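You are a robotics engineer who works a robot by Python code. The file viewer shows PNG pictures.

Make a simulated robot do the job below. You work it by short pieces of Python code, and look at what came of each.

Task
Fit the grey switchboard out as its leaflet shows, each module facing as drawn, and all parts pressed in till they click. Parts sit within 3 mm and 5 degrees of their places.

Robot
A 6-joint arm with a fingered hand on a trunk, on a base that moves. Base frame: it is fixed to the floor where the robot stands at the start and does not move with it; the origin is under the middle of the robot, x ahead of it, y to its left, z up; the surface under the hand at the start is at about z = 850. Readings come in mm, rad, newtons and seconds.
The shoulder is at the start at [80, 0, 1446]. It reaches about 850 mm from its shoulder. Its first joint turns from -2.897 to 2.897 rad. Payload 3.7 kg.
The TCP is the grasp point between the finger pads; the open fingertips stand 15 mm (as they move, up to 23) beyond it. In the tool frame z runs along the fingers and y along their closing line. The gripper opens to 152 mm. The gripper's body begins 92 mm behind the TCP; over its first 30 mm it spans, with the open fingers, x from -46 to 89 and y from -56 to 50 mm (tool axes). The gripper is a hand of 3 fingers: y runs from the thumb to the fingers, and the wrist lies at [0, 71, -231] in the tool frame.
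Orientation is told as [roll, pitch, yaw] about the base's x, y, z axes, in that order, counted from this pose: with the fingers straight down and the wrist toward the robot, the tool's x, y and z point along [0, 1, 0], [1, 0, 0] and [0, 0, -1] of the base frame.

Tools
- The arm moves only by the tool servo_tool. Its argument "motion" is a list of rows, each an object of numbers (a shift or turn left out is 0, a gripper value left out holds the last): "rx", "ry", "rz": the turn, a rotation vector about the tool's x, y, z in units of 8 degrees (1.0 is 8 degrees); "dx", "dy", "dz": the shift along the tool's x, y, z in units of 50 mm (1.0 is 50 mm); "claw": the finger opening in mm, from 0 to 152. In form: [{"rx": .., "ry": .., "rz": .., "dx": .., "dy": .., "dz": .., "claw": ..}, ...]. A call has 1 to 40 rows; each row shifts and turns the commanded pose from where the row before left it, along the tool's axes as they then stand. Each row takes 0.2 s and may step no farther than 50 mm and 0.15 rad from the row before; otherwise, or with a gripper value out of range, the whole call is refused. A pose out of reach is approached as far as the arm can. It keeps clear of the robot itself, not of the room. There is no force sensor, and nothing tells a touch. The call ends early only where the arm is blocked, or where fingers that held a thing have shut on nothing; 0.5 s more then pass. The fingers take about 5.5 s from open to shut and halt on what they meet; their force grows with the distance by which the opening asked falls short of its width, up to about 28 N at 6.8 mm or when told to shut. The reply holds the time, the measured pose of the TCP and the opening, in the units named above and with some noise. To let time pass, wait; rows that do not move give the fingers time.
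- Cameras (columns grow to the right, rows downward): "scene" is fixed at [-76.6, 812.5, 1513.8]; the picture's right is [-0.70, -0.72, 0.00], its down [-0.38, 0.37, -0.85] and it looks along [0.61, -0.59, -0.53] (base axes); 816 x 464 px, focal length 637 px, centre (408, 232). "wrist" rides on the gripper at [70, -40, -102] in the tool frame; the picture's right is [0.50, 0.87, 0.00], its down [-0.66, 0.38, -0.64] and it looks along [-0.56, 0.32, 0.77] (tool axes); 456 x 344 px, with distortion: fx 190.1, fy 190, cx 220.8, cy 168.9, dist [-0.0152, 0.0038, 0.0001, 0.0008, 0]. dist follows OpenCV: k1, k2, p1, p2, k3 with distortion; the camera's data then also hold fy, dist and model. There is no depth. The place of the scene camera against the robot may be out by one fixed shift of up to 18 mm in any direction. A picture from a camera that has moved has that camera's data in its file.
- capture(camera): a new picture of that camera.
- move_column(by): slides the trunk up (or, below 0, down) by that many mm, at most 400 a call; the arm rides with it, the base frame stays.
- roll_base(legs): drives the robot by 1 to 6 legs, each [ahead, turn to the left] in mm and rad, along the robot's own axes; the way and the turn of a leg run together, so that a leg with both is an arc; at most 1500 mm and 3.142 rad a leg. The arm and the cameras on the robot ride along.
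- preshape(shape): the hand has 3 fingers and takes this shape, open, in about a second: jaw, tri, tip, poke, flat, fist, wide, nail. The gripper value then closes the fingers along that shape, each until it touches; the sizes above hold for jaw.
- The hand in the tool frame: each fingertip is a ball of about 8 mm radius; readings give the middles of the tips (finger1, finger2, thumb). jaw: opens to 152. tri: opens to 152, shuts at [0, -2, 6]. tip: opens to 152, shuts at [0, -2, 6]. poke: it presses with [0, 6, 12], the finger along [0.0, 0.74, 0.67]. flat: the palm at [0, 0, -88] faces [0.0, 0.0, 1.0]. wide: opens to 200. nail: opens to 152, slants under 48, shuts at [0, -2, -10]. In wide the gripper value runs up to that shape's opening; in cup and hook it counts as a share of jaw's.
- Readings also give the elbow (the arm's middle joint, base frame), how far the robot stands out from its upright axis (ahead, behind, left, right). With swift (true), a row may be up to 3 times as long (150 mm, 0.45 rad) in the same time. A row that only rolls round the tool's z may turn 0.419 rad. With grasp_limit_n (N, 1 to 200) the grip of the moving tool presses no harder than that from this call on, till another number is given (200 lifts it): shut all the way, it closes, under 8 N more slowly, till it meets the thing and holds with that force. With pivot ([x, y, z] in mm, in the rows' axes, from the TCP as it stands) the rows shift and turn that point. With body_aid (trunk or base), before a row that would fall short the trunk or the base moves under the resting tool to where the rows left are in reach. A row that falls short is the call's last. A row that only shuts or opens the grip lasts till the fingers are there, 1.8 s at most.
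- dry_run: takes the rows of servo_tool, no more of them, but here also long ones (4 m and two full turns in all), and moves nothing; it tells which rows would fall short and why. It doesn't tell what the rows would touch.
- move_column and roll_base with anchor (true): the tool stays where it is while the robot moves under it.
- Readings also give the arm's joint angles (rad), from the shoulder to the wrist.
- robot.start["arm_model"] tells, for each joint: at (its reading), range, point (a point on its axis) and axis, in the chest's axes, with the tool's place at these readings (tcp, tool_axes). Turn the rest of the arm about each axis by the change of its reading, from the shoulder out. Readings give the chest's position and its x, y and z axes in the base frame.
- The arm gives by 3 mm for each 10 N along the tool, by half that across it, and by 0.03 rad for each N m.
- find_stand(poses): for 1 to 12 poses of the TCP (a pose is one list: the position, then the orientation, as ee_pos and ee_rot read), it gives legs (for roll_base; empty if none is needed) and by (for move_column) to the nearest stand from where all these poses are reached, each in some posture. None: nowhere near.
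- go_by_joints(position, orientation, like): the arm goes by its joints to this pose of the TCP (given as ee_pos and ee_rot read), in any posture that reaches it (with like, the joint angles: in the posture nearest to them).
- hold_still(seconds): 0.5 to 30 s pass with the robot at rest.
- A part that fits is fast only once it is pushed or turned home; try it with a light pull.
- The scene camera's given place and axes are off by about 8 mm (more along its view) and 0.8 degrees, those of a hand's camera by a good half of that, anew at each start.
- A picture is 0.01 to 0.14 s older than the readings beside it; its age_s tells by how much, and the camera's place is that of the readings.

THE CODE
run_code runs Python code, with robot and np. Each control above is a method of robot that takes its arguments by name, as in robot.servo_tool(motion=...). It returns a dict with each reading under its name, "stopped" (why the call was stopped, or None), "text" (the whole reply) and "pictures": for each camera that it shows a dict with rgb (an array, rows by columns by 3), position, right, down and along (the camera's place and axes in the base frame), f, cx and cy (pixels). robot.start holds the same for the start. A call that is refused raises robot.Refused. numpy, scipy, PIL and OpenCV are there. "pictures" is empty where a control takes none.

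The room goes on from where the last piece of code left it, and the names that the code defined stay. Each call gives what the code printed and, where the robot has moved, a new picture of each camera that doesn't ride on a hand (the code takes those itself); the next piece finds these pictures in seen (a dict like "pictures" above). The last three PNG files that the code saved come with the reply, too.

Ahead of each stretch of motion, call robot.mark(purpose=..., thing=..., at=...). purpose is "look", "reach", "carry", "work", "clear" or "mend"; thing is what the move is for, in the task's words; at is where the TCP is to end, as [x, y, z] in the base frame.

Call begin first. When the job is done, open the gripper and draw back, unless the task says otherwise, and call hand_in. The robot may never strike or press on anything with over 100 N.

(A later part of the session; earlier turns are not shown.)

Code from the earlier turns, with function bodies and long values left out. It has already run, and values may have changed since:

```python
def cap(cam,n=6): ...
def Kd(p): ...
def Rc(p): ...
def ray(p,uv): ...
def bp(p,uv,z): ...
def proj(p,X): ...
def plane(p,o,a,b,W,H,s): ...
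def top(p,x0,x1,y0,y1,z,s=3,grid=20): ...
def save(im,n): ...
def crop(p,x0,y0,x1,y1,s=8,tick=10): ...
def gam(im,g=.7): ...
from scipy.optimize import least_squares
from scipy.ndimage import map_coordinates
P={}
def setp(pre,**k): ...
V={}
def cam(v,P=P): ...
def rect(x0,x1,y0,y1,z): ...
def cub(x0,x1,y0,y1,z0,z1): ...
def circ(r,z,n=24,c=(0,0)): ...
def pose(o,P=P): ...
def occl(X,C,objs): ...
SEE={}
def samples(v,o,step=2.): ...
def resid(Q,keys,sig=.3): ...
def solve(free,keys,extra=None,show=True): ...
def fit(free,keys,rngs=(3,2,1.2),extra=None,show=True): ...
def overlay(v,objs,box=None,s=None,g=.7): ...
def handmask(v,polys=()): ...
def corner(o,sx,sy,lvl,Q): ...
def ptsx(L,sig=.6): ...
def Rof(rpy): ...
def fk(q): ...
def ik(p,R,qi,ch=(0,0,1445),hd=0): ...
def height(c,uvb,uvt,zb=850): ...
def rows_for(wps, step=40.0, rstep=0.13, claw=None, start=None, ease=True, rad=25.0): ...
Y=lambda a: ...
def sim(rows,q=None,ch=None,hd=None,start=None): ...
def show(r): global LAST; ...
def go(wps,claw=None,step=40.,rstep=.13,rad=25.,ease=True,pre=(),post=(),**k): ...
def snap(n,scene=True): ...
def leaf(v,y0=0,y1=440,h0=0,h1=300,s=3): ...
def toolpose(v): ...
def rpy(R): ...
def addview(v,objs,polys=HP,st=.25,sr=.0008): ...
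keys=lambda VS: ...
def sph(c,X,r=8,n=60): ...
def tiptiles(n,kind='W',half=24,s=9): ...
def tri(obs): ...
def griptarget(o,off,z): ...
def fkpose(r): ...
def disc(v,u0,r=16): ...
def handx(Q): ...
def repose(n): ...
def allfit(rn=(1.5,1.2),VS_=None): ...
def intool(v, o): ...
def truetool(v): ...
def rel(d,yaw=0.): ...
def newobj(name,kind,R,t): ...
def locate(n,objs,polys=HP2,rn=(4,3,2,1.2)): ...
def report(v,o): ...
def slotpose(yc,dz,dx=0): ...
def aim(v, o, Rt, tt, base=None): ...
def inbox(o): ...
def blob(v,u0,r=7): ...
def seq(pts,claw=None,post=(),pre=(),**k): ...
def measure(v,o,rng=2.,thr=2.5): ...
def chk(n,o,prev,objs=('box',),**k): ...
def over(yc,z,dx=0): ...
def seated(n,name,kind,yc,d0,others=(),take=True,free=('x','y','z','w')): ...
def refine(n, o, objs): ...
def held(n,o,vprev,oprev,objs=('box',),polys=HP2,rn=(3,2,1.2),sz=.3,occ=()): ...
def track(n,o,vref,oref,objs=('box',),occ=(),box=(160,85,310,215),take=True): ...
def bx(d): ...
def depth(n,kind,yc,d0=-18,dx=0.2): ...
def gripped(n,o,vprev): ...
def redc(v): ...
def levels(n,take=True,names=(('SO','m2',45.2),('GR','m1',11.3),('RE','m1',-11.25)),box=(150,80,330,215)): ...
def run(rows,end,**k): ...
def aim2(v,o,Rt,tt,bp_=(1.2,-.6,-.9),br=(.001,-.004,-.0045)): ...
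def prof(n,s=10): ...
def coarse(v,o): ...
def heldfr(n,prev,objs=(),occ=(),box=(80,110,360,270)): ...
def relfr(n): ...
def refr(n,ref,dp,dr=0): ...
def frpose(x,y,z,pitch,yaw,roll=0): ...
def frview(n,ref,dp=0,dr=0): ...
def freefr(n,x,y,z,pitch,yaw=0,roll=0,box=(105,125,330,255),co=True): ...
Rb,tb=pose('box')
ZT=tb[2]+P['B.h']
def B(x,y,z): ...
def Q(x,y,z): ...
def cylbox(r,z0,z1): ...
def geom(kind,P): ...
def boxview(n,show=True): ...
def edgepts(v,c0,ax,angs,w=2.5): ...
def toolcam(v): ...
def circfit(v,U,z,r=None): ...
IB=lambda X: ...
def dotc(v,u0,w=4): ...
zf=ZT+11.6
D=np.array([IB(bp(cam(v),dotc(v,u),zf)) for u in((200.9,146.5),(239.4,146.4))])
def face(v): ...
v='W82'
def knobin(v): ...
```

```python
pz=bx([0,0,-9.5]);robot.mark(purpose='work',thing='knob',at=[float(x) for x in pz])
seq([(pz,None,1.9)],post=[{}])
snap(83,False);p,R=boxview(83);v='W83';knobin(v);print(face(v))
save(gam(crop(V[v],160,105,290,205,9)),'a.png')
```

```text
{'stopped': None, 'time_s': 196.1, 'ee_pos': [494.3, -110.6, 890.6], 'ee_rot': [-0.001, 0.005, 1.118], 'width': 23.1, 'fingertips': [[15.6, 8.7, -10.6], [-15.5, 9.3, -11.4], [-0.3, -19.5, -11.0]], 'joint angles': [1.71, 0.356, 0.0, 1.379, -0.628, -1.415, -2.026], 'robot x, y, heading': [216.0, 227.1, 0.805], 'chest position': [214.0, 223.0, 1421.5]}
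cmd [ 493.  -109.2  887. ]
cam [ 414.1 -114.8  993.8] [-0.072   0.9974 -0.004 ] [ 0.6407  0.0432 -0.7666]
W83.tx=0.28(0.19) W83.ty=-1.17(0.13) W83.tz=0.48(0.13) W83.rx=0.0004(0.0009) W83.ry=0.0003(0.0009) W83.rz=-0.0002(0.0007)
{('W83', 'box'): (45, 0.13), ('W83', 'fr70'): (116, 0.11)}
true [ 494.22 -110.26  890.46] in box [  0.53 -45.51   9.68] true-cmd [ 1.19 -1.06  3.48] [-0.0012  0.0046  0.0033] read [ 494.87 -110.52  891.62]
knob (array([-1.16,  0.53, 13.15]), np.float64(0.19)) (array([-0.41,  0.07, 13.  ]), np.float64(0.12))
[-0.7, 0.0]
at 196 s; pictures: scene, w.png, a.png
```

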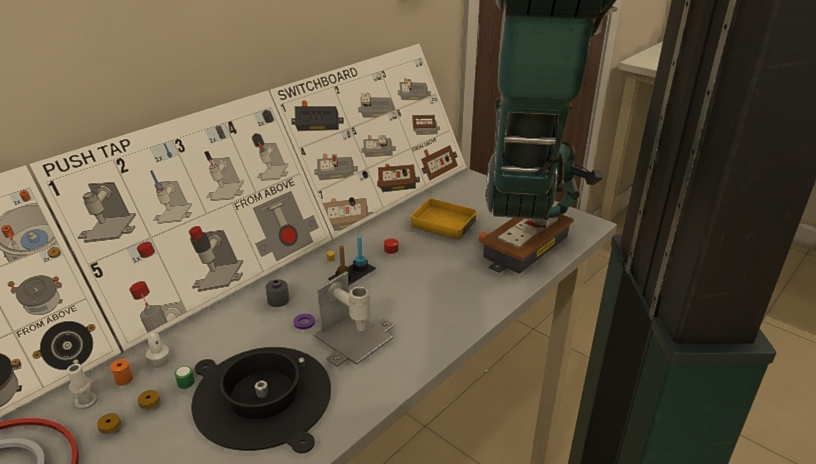

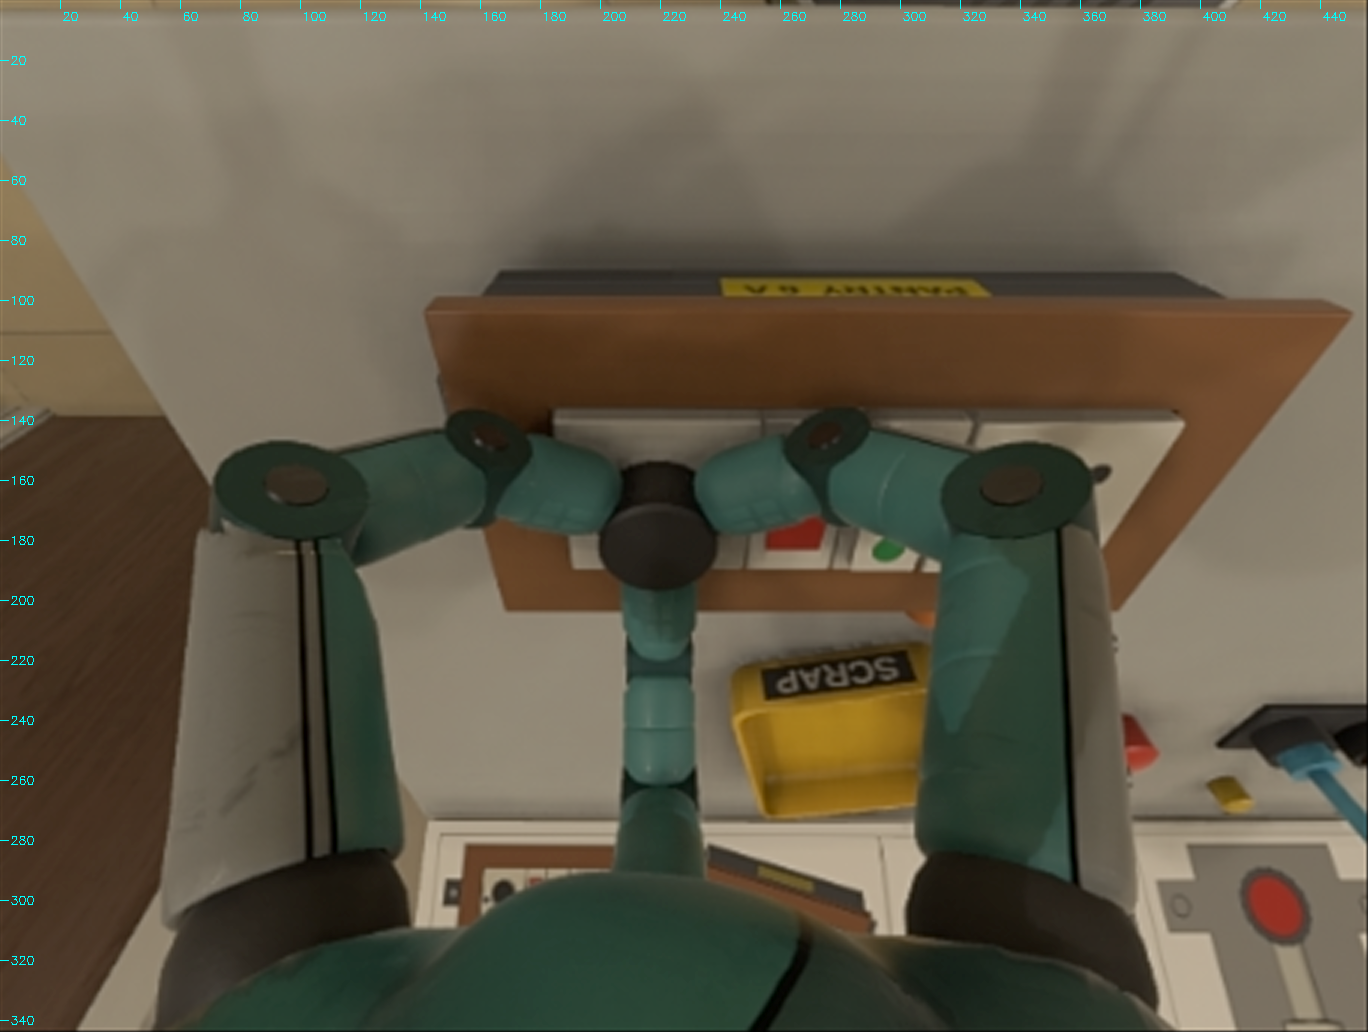

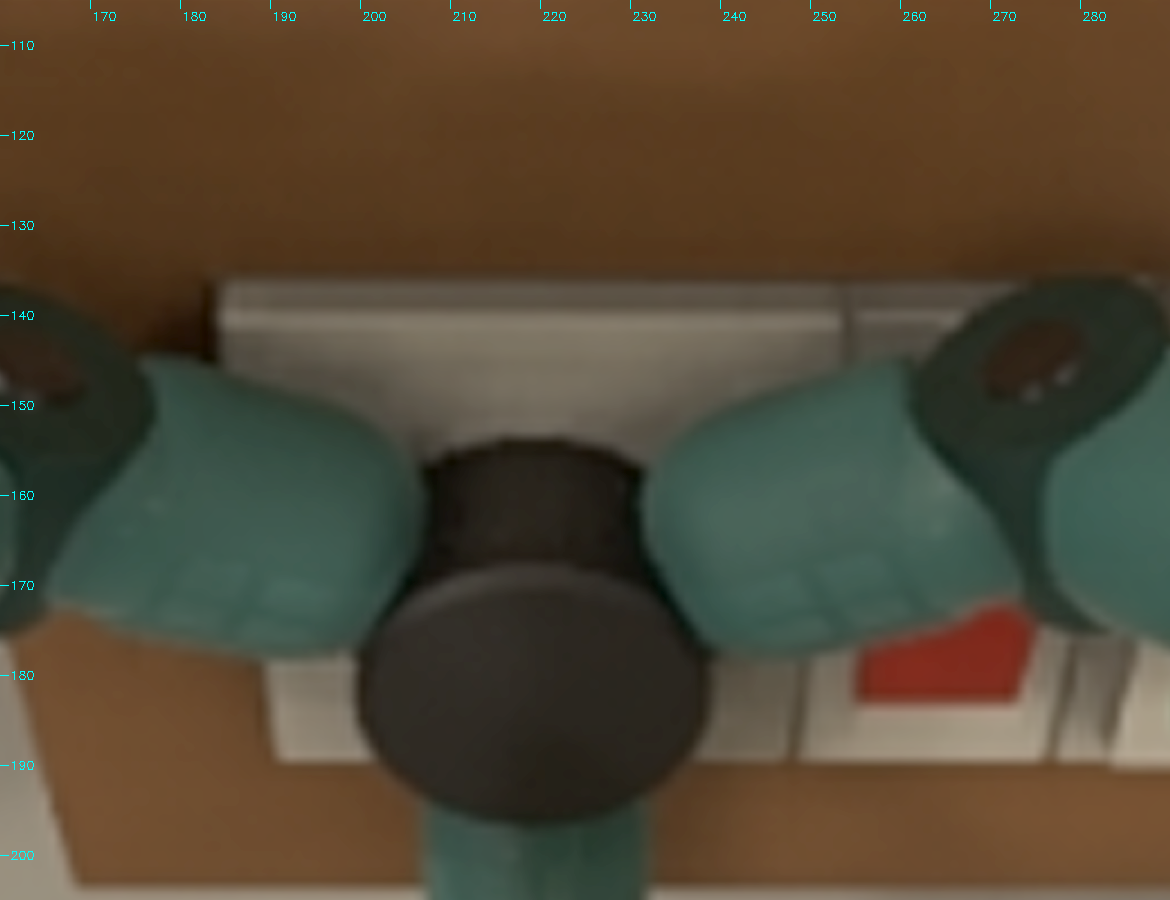

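```python
pn=bx([0,0,3.1]);pz=bx([0,0,-4.5]);robot.mark(purpose='work',thing='knob',at=[float(x) for x in pz])
seq([(pz,None,1.5,0)],post=[{}],grasp_limit_n=14)
snap(84,False);p,R=boxview(84);v='W84';knobin(v);print(face(v))
save(gam(crop(V[v],160,105,290,205,9)),'a.png')
```

```text
{'stopped': None, 'time_s': 197.4, 'ee_pos': [494.2, -110.8, 891.5], 'ee_rot': [-0.003, 0.004, 1.119], 'width': 23.4, 'fingertips': [[16.8, 9.4, -11.5], [-15.5, 9.3, -11.4], [0.6, -19.3, -12.0]], 'joint angles': [1.712, 0.356, 0.0, 1.372, -0.627, -1.41, -2.025], 'robot x, y, heading': [216.0, 227.1, 0.805], 'chest position': [213.1, 224.4, 1421.0]}
cmd [ 493.  -109.2  882.5]
cam [ 414.3 -114.5  992.6] [-0.0724  0.9974 -0.0047] [ 0.6433  0.0432 -0.7644]
W84.tx=-0.44(0.19) W84.ty=-0.87(0.13) W84.tz=0.65(0.13) W84.rx=0.0001(0.0009) W84.ry=-0.0002(0.0009) W84.rz=-0.0001(0.0007)
{('W84', 'box'): (45, 0.15), ('W84', 'fr70'): (125, 0.11)}
true [ 494.2  -110.57  889.77] in box [  0.49 -45.83   8.99] true-cmd [ 1.18 -1.38  7.29] [-0.0027  0.0035  0.0035] read [ 494.43 -110.09  890.83]
knob (array([-1.67,  0.72, 13.19]), np.float64(0.21)) (array([-0.63,  0.04, 13.  ]), np.float64(0.13))
[-0.7, -0.1]
at 197 s; pictures: scene, w.png, a.png
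```

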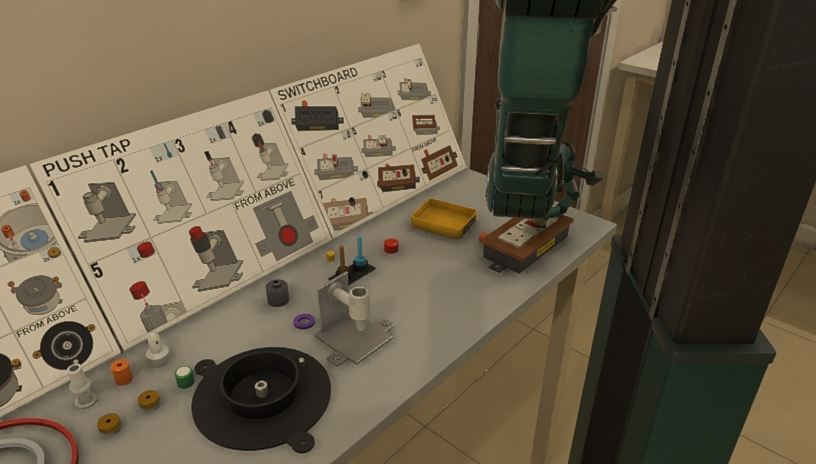

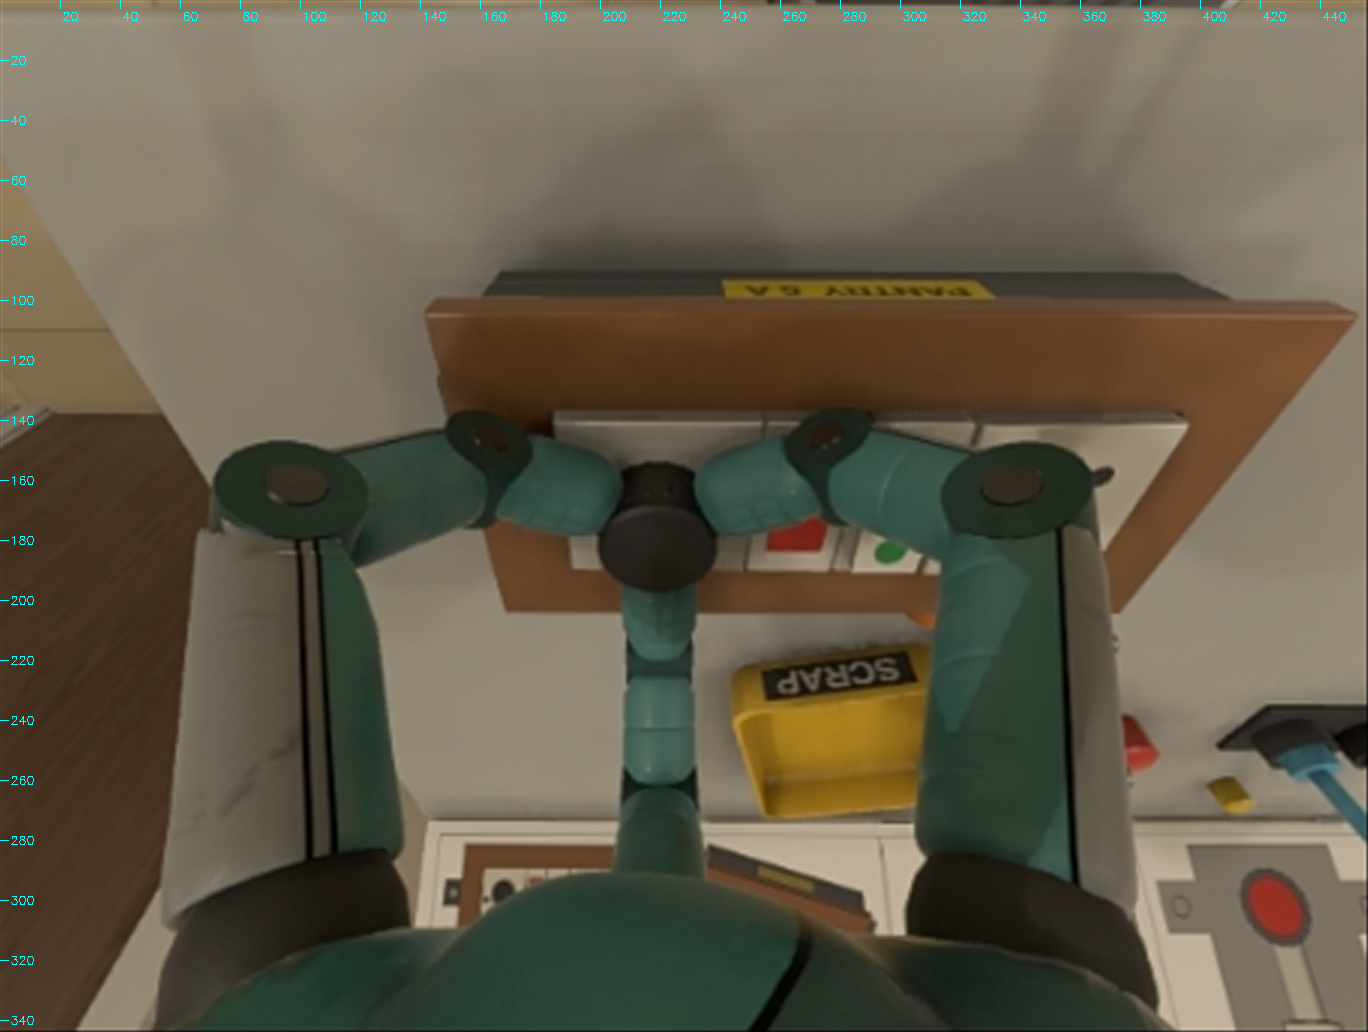

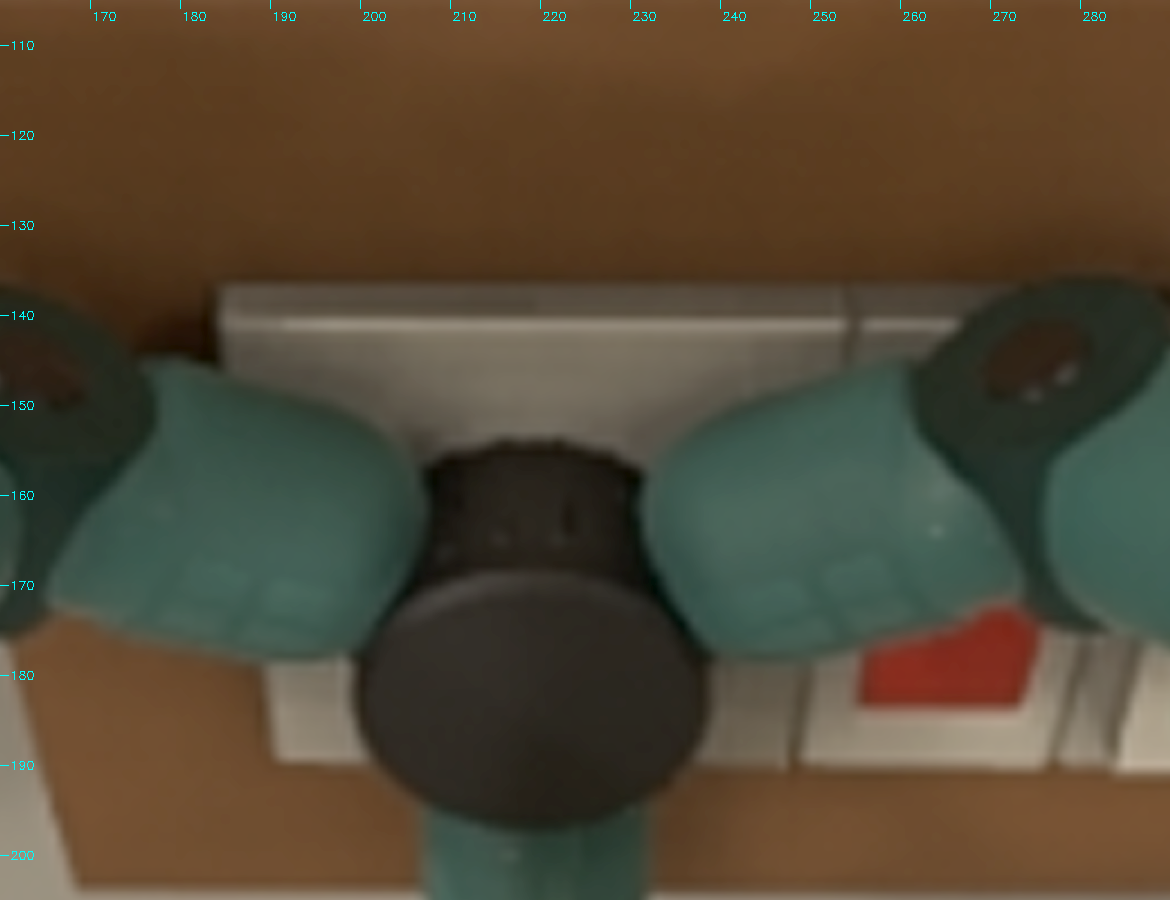

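```python
pz=bx([0,0,11.6]);robot.mark(purpose='work',thing='knob',at=[float(x) for x in pz])
seq([(bx([0,0,7.6]),None,3.9),(pz,None,1.4)],post=[{}])
snap(85,False);p,R=boxview(85);v='W85';knobin(v);print(face(v))
save(gam(crop(V[v],160,105,290,205,9)),'a.png')
```

```text
{'stopped': None, 'time_s': 199.1, 'ee_pos': [492.9, -110.4, 895.7], 'ee_rot': [0.006, 0.001, 1.119], 'width': 21.9, 'fingertips': [[15.8, 9.2, -11.0], [-15.5, 9.3, -11.4], [0.3, -19.2, -10.3]], 'joint angles': [1.71, 0.356, 0.0, 1.395, -0.625, -1.431, -2.037], 'robot x, y, heading': [216.0, 227.1, 0.805], 'chest position': [213.7, 222.8, 1421.7]}
cmd [ 493.  -109.2  894.1]
cam [ 414.  -115.2  997. ] [-0.0696  0.9976  0.0011] [ 0.6398  0.0455 -0.7673]
W85.tx=-0.38(0.19) W85.ty=-0.96(0.13) W85.tz=1.26(0.13) W85.rx=-0.0000(0.0009) W85.ry=-0.0001(0.0009) W85.rz=-0.0002(0.0007)
{('W85', 'box'): (45, 0.09), ('W85', 'fr70'): (137, 0.1)}
true [ 494.05 -110.39  894.04] in box [  0.35 -45.63  13.25] true-cmd [ 1.03 -1.19 -0.05] [0.0028 0.0009 0.0025] read [ 493.95 -110.    895.61]
knob (array([-0.75,  0.18, 12.97]), np.float64(0.14)) (array([-1.0e-02, -3.1e-01,  1.3e+01]), np.float64(0.12))
[-0.45, -0.1]
at 199 s; pictures: scene, w.png, a.png
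```

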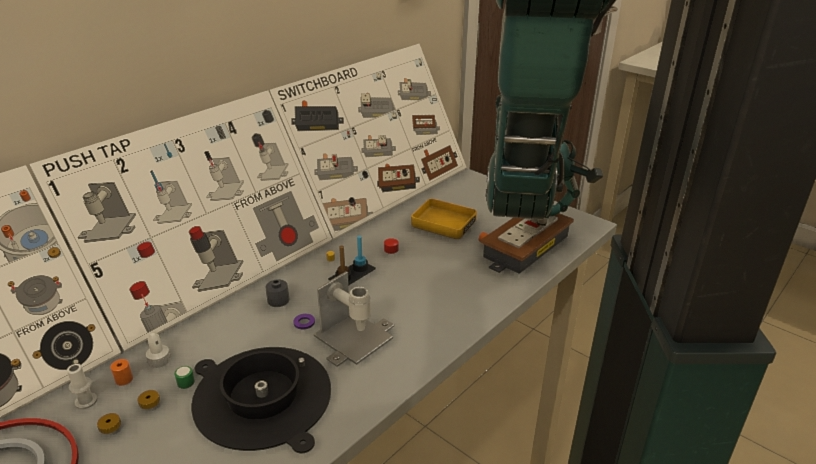

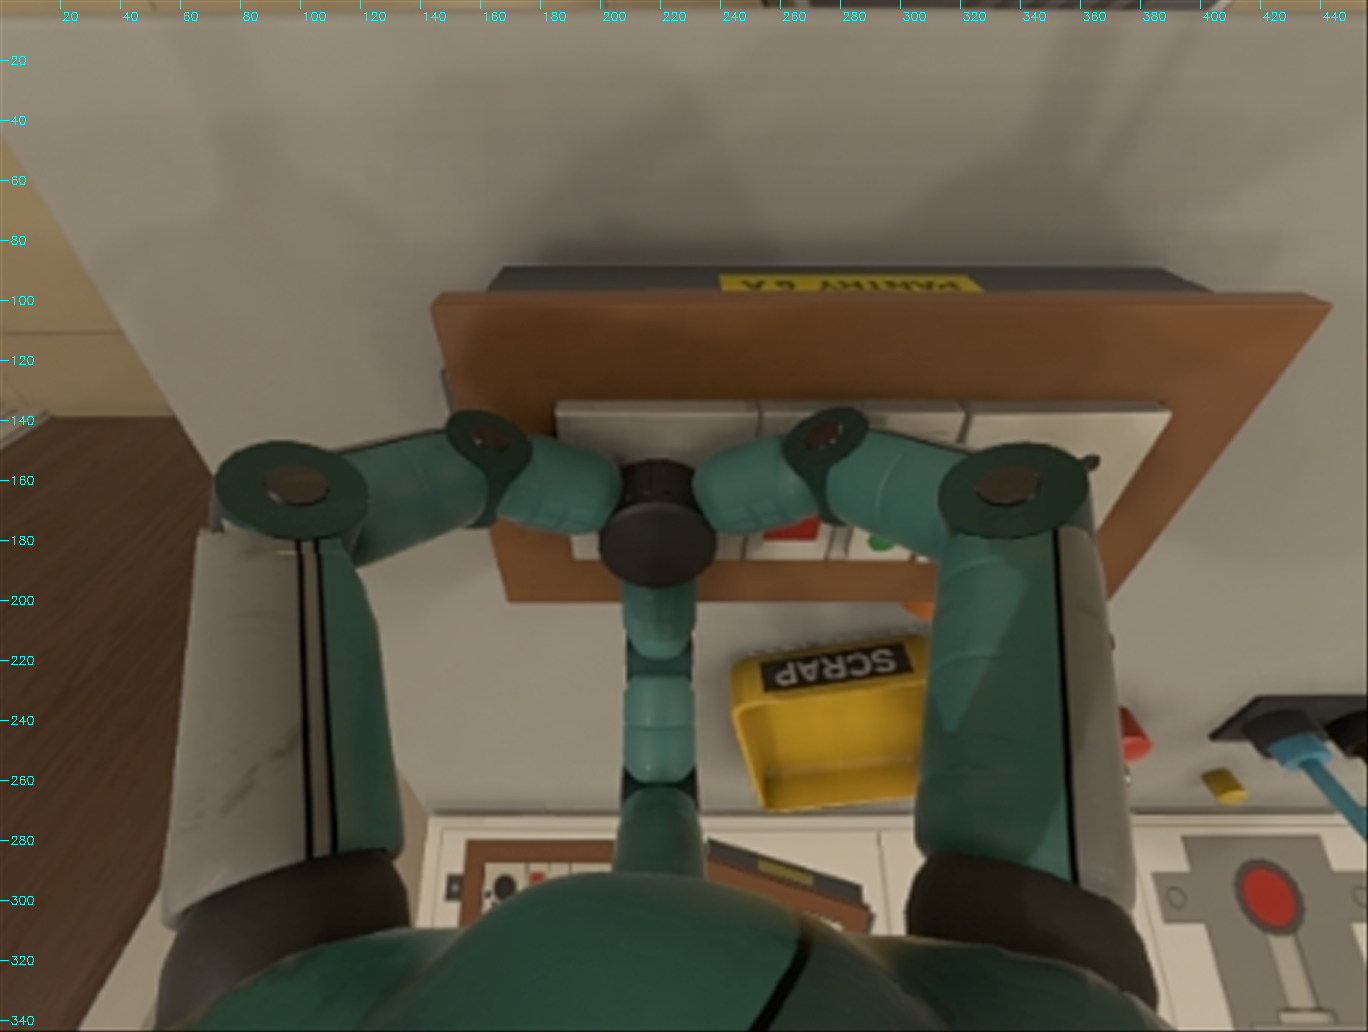

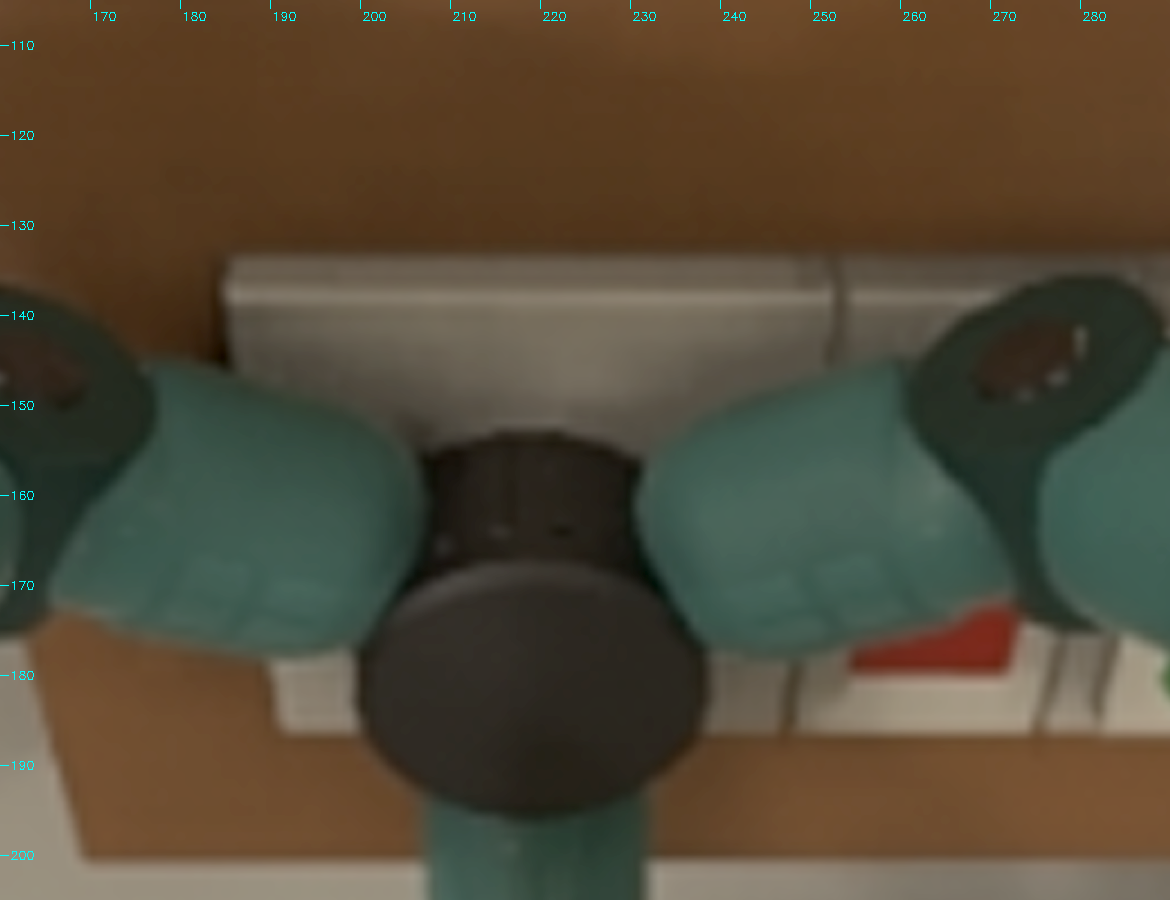

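```python
p_up=bx([0,0,12]);p_dn=bx([0,0,-3.4])
robot.mark(purpose='work',thing='knob',at=[float(x) for x in p_dn])
seq([(p_up,None,4)])
snap(86,False);p,R=boxview(86);v='W86';knobin(v);print(face(v))
e=np.array([.25,-45.3])-IB(p)[:2];print(e)
```

```text
{'stopped': None, 'time_s': 200.2, 'ee_pos': [491.9, -110.0, 907.2], 'ee_rot': [0.004, 0.001, 1.119], 'width': 22.0, 'fingertips': [[15.8, 9.2, -11.0], [-15.5, 9.3, -11.4], [0.3, -19.2, -10.3]], 'joint angles': [1.71, 0.358, 0.0, 1.436, -0.621, -1.466, -2.063], 'robot x, y, heading': [216.0, 227.1, 0.805], 'chest position': [213.5, 223.1, 1421.7]}
cmd [ 493.  -109.2  906.1]
cam [ 414.1 -116.2 1009.5] [-0.0694  0.9976 -0.0018] [ 0.6409  0.0432 -0.7664]
W86.tx=-0.21(0.20) W86.ty=-0.85(0.15) W86.tz=1.50(0.14) W86.rx=0.0001(0.0009) W86.ry=-0.0000(0.0009) W86.rz=0.0001(0.0007)
{('W86', 'box'): (46, 0.13), ('W86', 'fr70'): (148, 0.13)}
true [ 493.98 -110.27  905.82] in box [  0.28 -45.51  25.03] true-cmd [ 0.95 -1.08 -0.27] [0.0016 0.0011 0.0025] read [ 493.66 -110.08  907.52]
knob (array([-0.76,  0.17, 13.04]), np.float64(0.43)) (array([ 0.03, -0.4 , 13.  ]), np.float64(0.17))
[-0.55, -0.05]
[-0.03  0.21]
at 200 s; pictures: scene, w.png
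```

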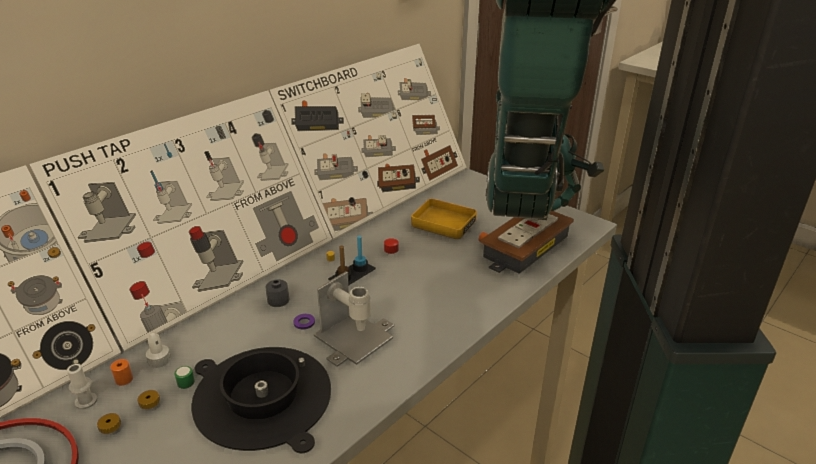

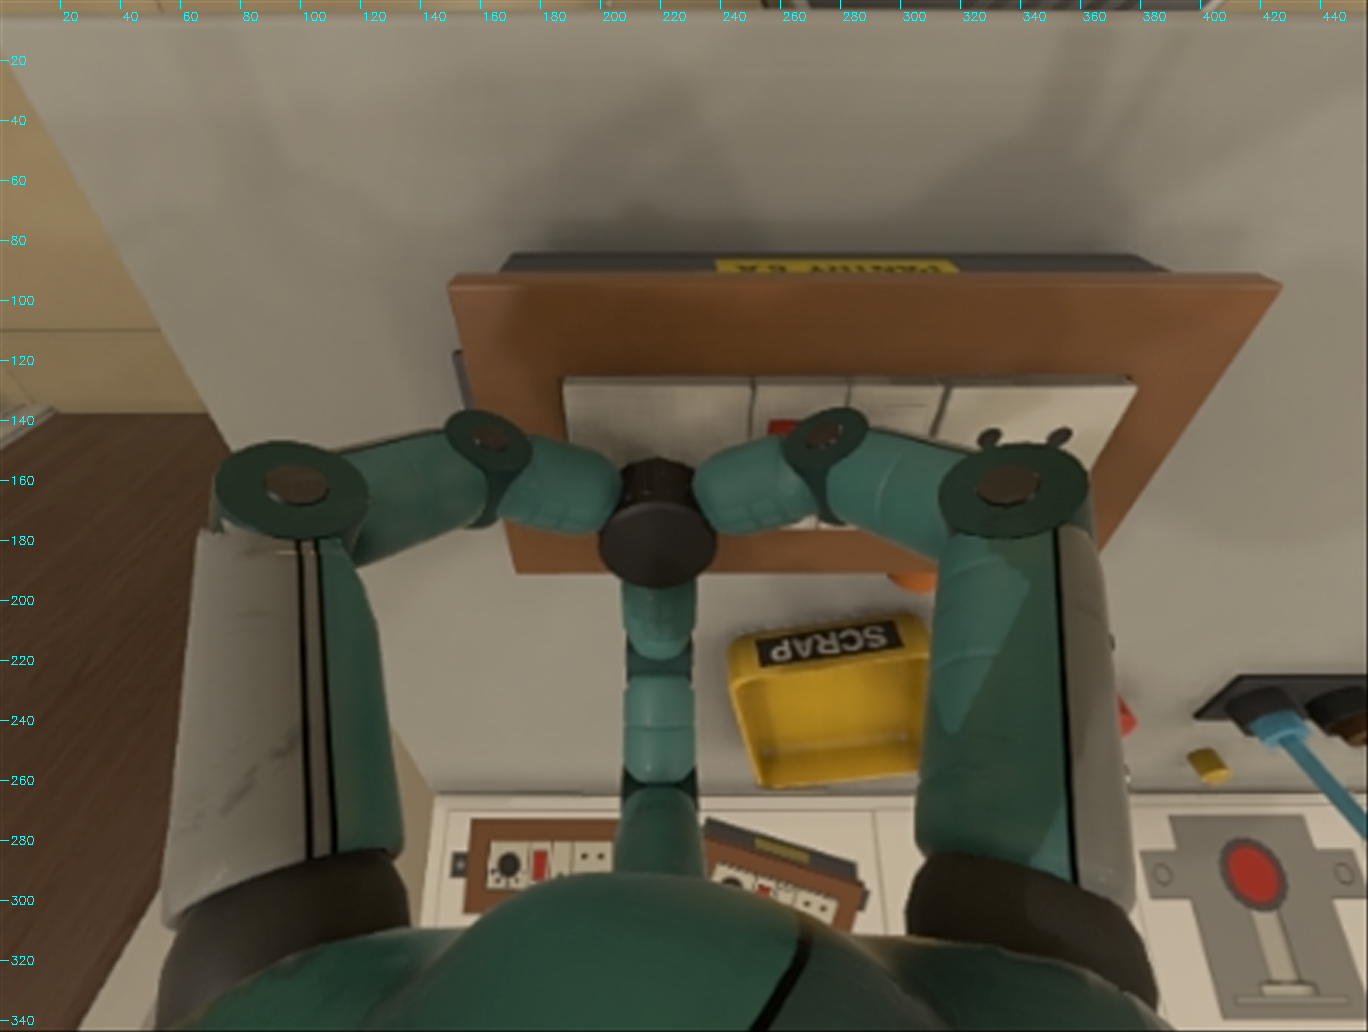

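```python
K0=bx([-.1,.2,-25.03])   # commanded pose for TCP height 0 over the box top
KZ=lambda z:K0+[0,0,z]
seq([(KZ(10.0),None,2.6)])
snap(87,False);p,R=boxview(87,False);knobin('W87')
assert IB(p)[2]<11.3
robot.mark(purpose='reach',thing='knob',at=[float(x) for x in KZ(24)])
seq([(KZ(29),None,10)],pre=[{'claw':33}],post=[{'claw':2},{}],grasp_limit_n=200)
snap(88,False);p,R=boxview(88,False)
save(gam(crop(V['W88'],160,105,290,205,9)),'a.png')
```

```text
{'stopped': None, 'time_s': 201.9, 'ee_pos': [493.0, -110.2, 893.4], 'ee_rot': [0.004, 0.001, 1.119], 'width': 22.5, 'fingertips': [[15.8, 9.2, -11.0], [-15.5, 9.3, -11.4], [0.3, -19.2, -10.3]], 'joint angles': [1.71, 0.353, 0.0, 1.388, -0.627, -1.424, -2.032], 'robot x, y, heading': [216.0, 227.1, 0.805], 'chest position': [213.8, 223.0, 1421.7]}
cmd [ 492.9 -109.   891.1]
cam [ 413.4 -113.5  994.7] [-7.060e-02  9.975e-01 -6.000e-04] [ 0.6403  0.0448 -0.7668]
true [ 493.36 -109.52  892.79] in box [ -0.28 -44.72  12.01] true-cmd [ 0.44 -0.52  1.74] [0.0029 0.0015 0.0027] read [ 493.53 -109.14  893.07]
knob (array([-0.99,  0.2 , 13.06]), np.float64(0.17)) (array([-0.2 , -0.24, 13.  ]), np.float64(0.14))
Traceback (most recent call last):
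  File "code115", line 5, in <module>
    assert IB(p)[2]<11.3
           ^^^^^^^^^^^^^
AssertionError
at 202 s; pictures: scene, w.png
```

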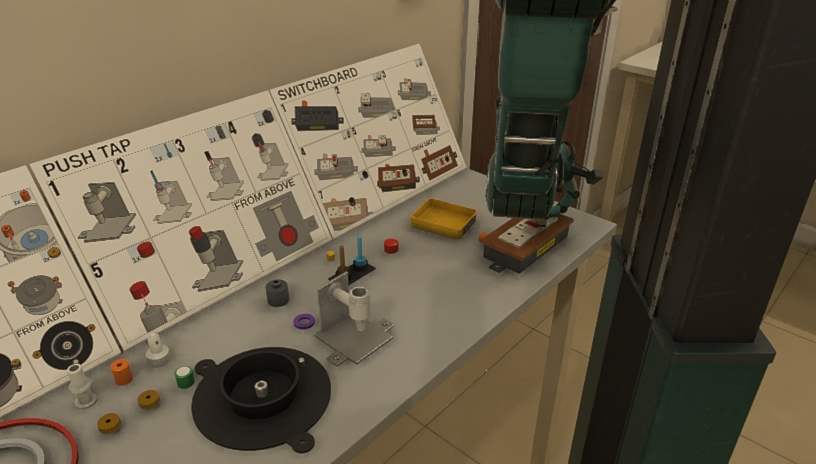

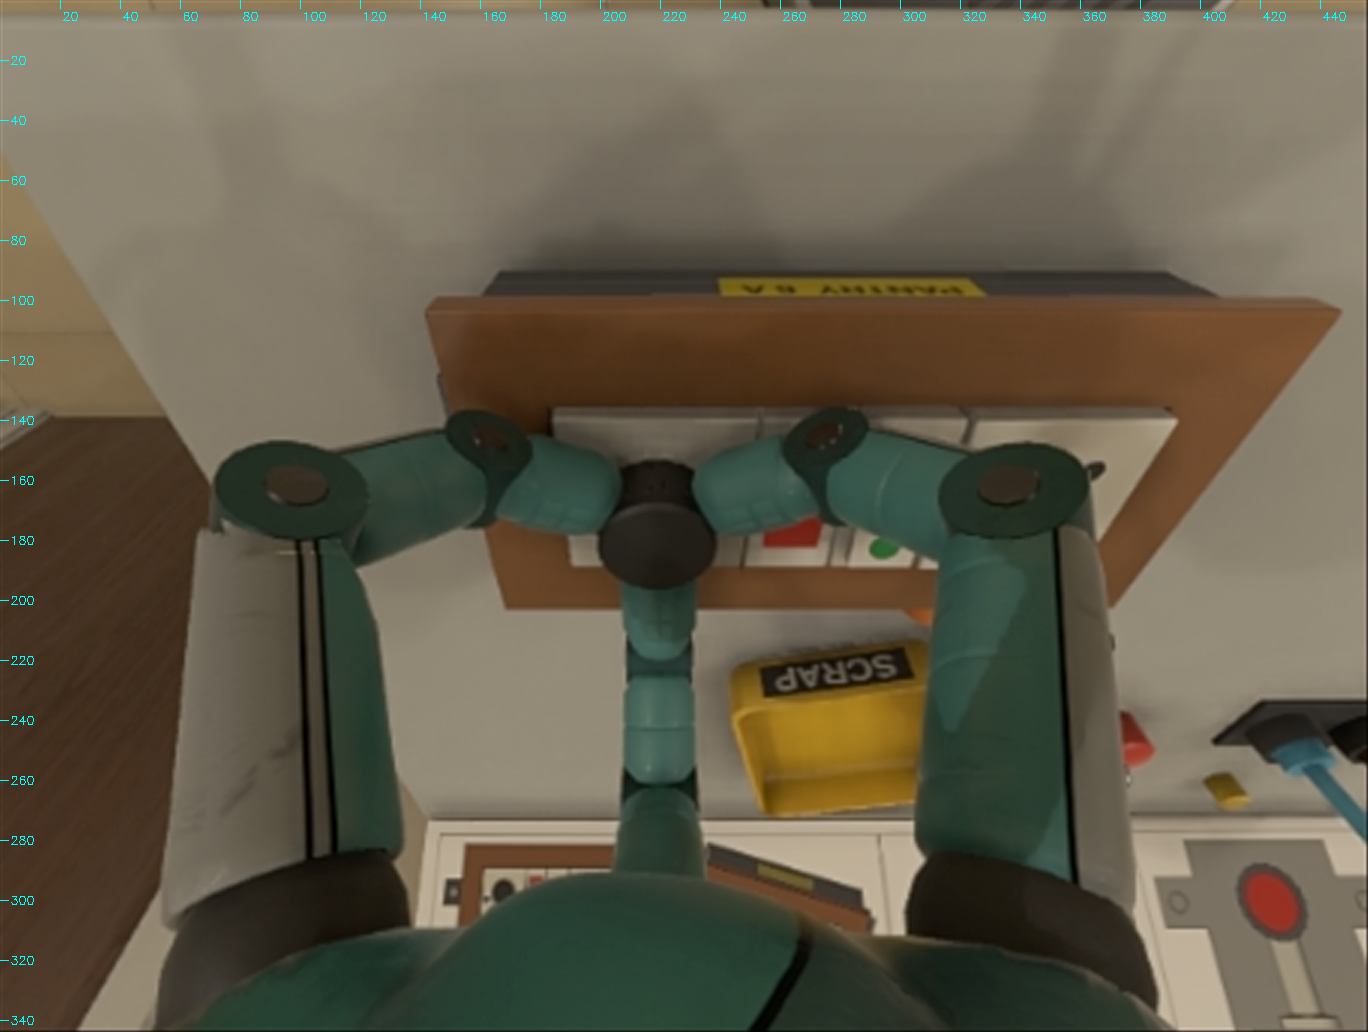

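```python
def knobh(v):
    # height of the knob's top over the box top, with the knob's axis taken at the shaft
    U=edgepts(v,(219,181.5),(19.6,14.7),list(range(30,151,5))+list(range(240,301,5)));c=cam(v);sx=.35+face(v)[0]-.1
    def f(x):
        X=np.array([Rb.T@(bp(c,u,ZT+x[0])-tb) for u in U])[:,:2];return np.linalg.norm(X-[sx,x[1]],axis=1)-x[2]
    return least_squares(f,[26,-45.5,13],loss='soft_l1',f_scale=.15).x.round(2)
robot.mark(purpose='work',thing='knob',at=[float(x) for x in KZ(9.5)])
seq([(KZ(1.2),None,1.8)],post=[{}])
snap(88,False);p,R=boxview(88,False)
for n in range(82,89): print(n,knobh('W%d'%n))
```

```text
{'stopped': None, 'time_s': 203.6, 'ee_pos': [493.9, -110.1, 891.6], 'ee_rot': [-0.003, 0.005, 1.118], 'width': 24.1, 'fingertips': [[15.7, 9.0, -10.7], [-15.8, 9.2, -11.8], [0.7, -18.6, -12.1]], 'joint angles': [1.71, 0.356, 0.0, 1.372, -0.628, -1.41, -2.023], 'robot x, y, heading': [216.0, 227.1, 0.805], 'chest position': [212.6, 223.4, 1422.0]}
cmd [ 492.9 -109.   882.3]
cam [ 413.7 -116.1  993.3] [-0.0714  0.9974 -0.0048] [ 0.6403  0.0421 -0.7669]
true [ 494.07 -110.31  889.59] in box [  0.38 -45.56   8.8 ] true-cmd [ 1.16 -1.31  7.33] [-0.0018  0.0046  0.0027] read [ 494.13 -110.68  891.38]
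82 [ 32.78 -45.71  12.98]
83 [ 27.5  -45.62  12.84]
84 [ 27.25 -45.98  12.79]
85 [ 30.13 -45.92  12.74]
86 [129.5  -45.19  85.35]
87 [ 28.36 -45.09  12.93]
88 [ 27.35 -45.8   12.83]
at 204 s; pictures: scene, w.png
```

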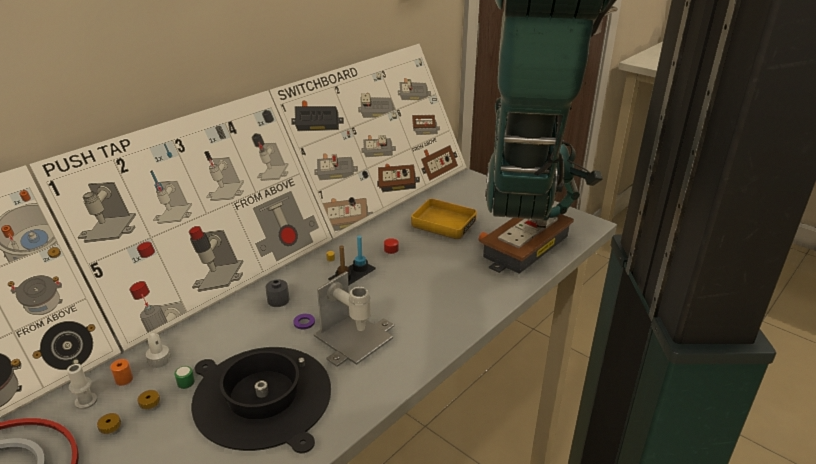

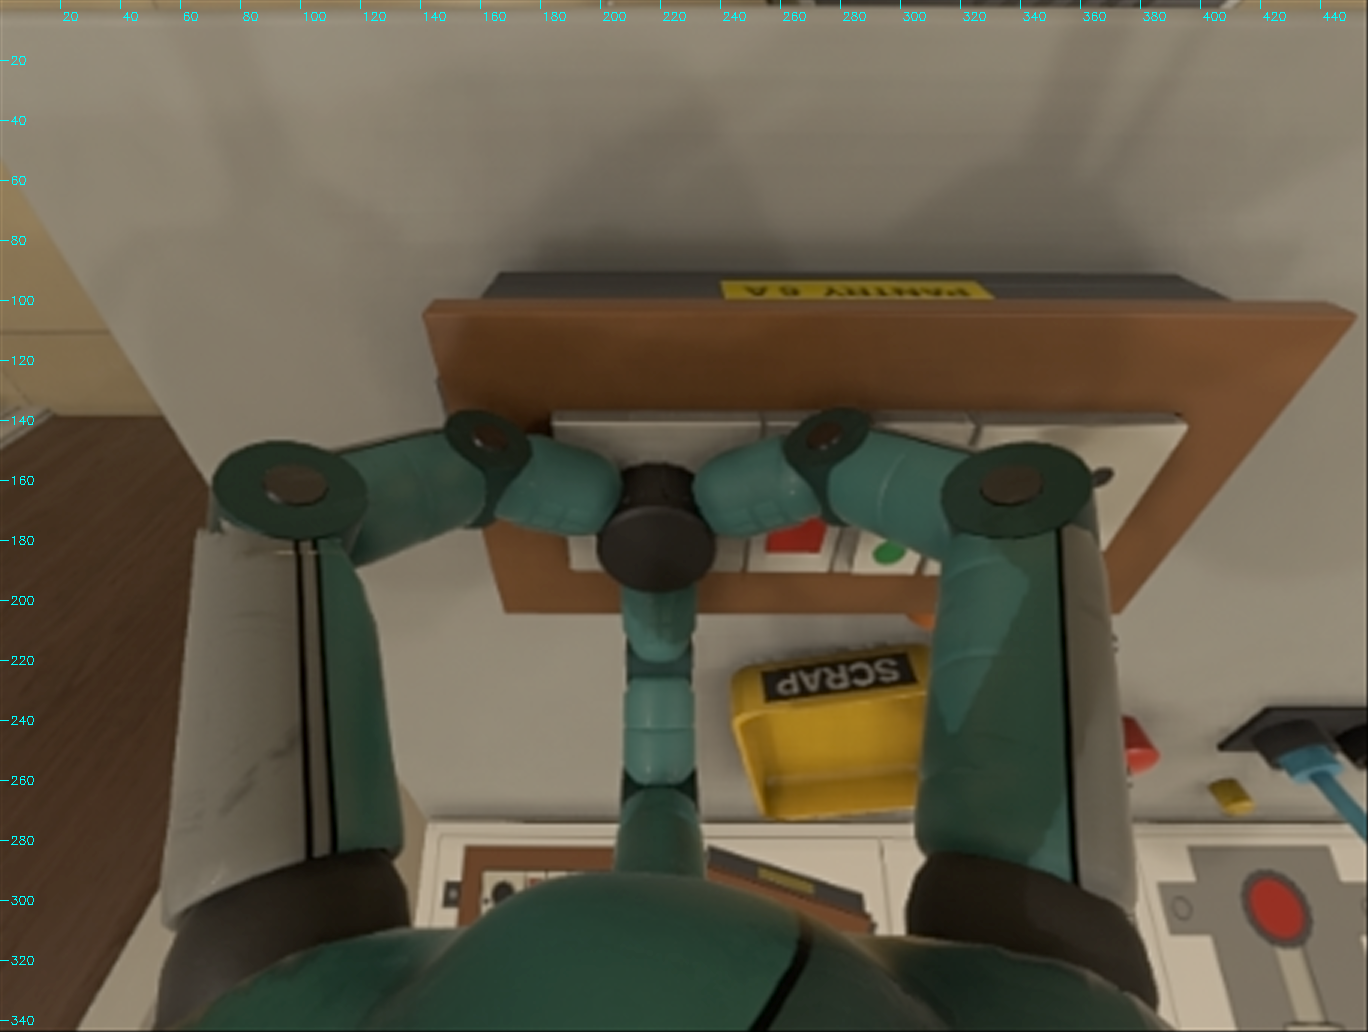

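```python
robot.mark(purpose='work',thing='knob',at=[float(x) for x in KZ(12.3)])
seq([(KZ(9),None,3),(KZ(12.3),None,1.1)],post=[{}])
snap(89,False);p,R=boxview(89,False);knobin('W89');print(knobh('W89'))
```

```text
{'stopped': None, 'time_s': 205.5, 'ee_pos': [493.5, -110.7, 892.9], 'ee_rot': [0.002, 0.0, 1.119], 'width': 21.4, 'fingertips': [[16.0, 8.4, -11.7], [-15.8, 9.3, -9.6], [0.0, -18.2, -11.7]], 'joint angles': [1.712, 0.354, 0.0, 1.388, -0.625, -1.424, -2.035], 'robot x, y, heading': [216.0, 227.1, 0.805], 'chest position': [215.3, 221.9, 1421.5]}
cmd [ 492.9 -109.   893.4]
cam [ 413.8 -115.   993.9] [-0.0705  0.9975  0.0018] [ 0.6405  0.0467 -0.7666]
true [ 494.01 -110.51  891.56] in box [  0.3  -45.75  10.78] true-cmd [ 1.09 -1.51 -1.79] [ 0.0025 -0.0004  0.0025] read [ 494.16 -110.16  892.61]
knob (array([-0.18, -0.03, 12.95]), np.float64(0.13)) (array([ 0.22, -0.37, 13.  ]), np.float64(0.09))
[ 27.52 -45.85  12.8 ]
at 205 s; pictures: scene, w.png
```

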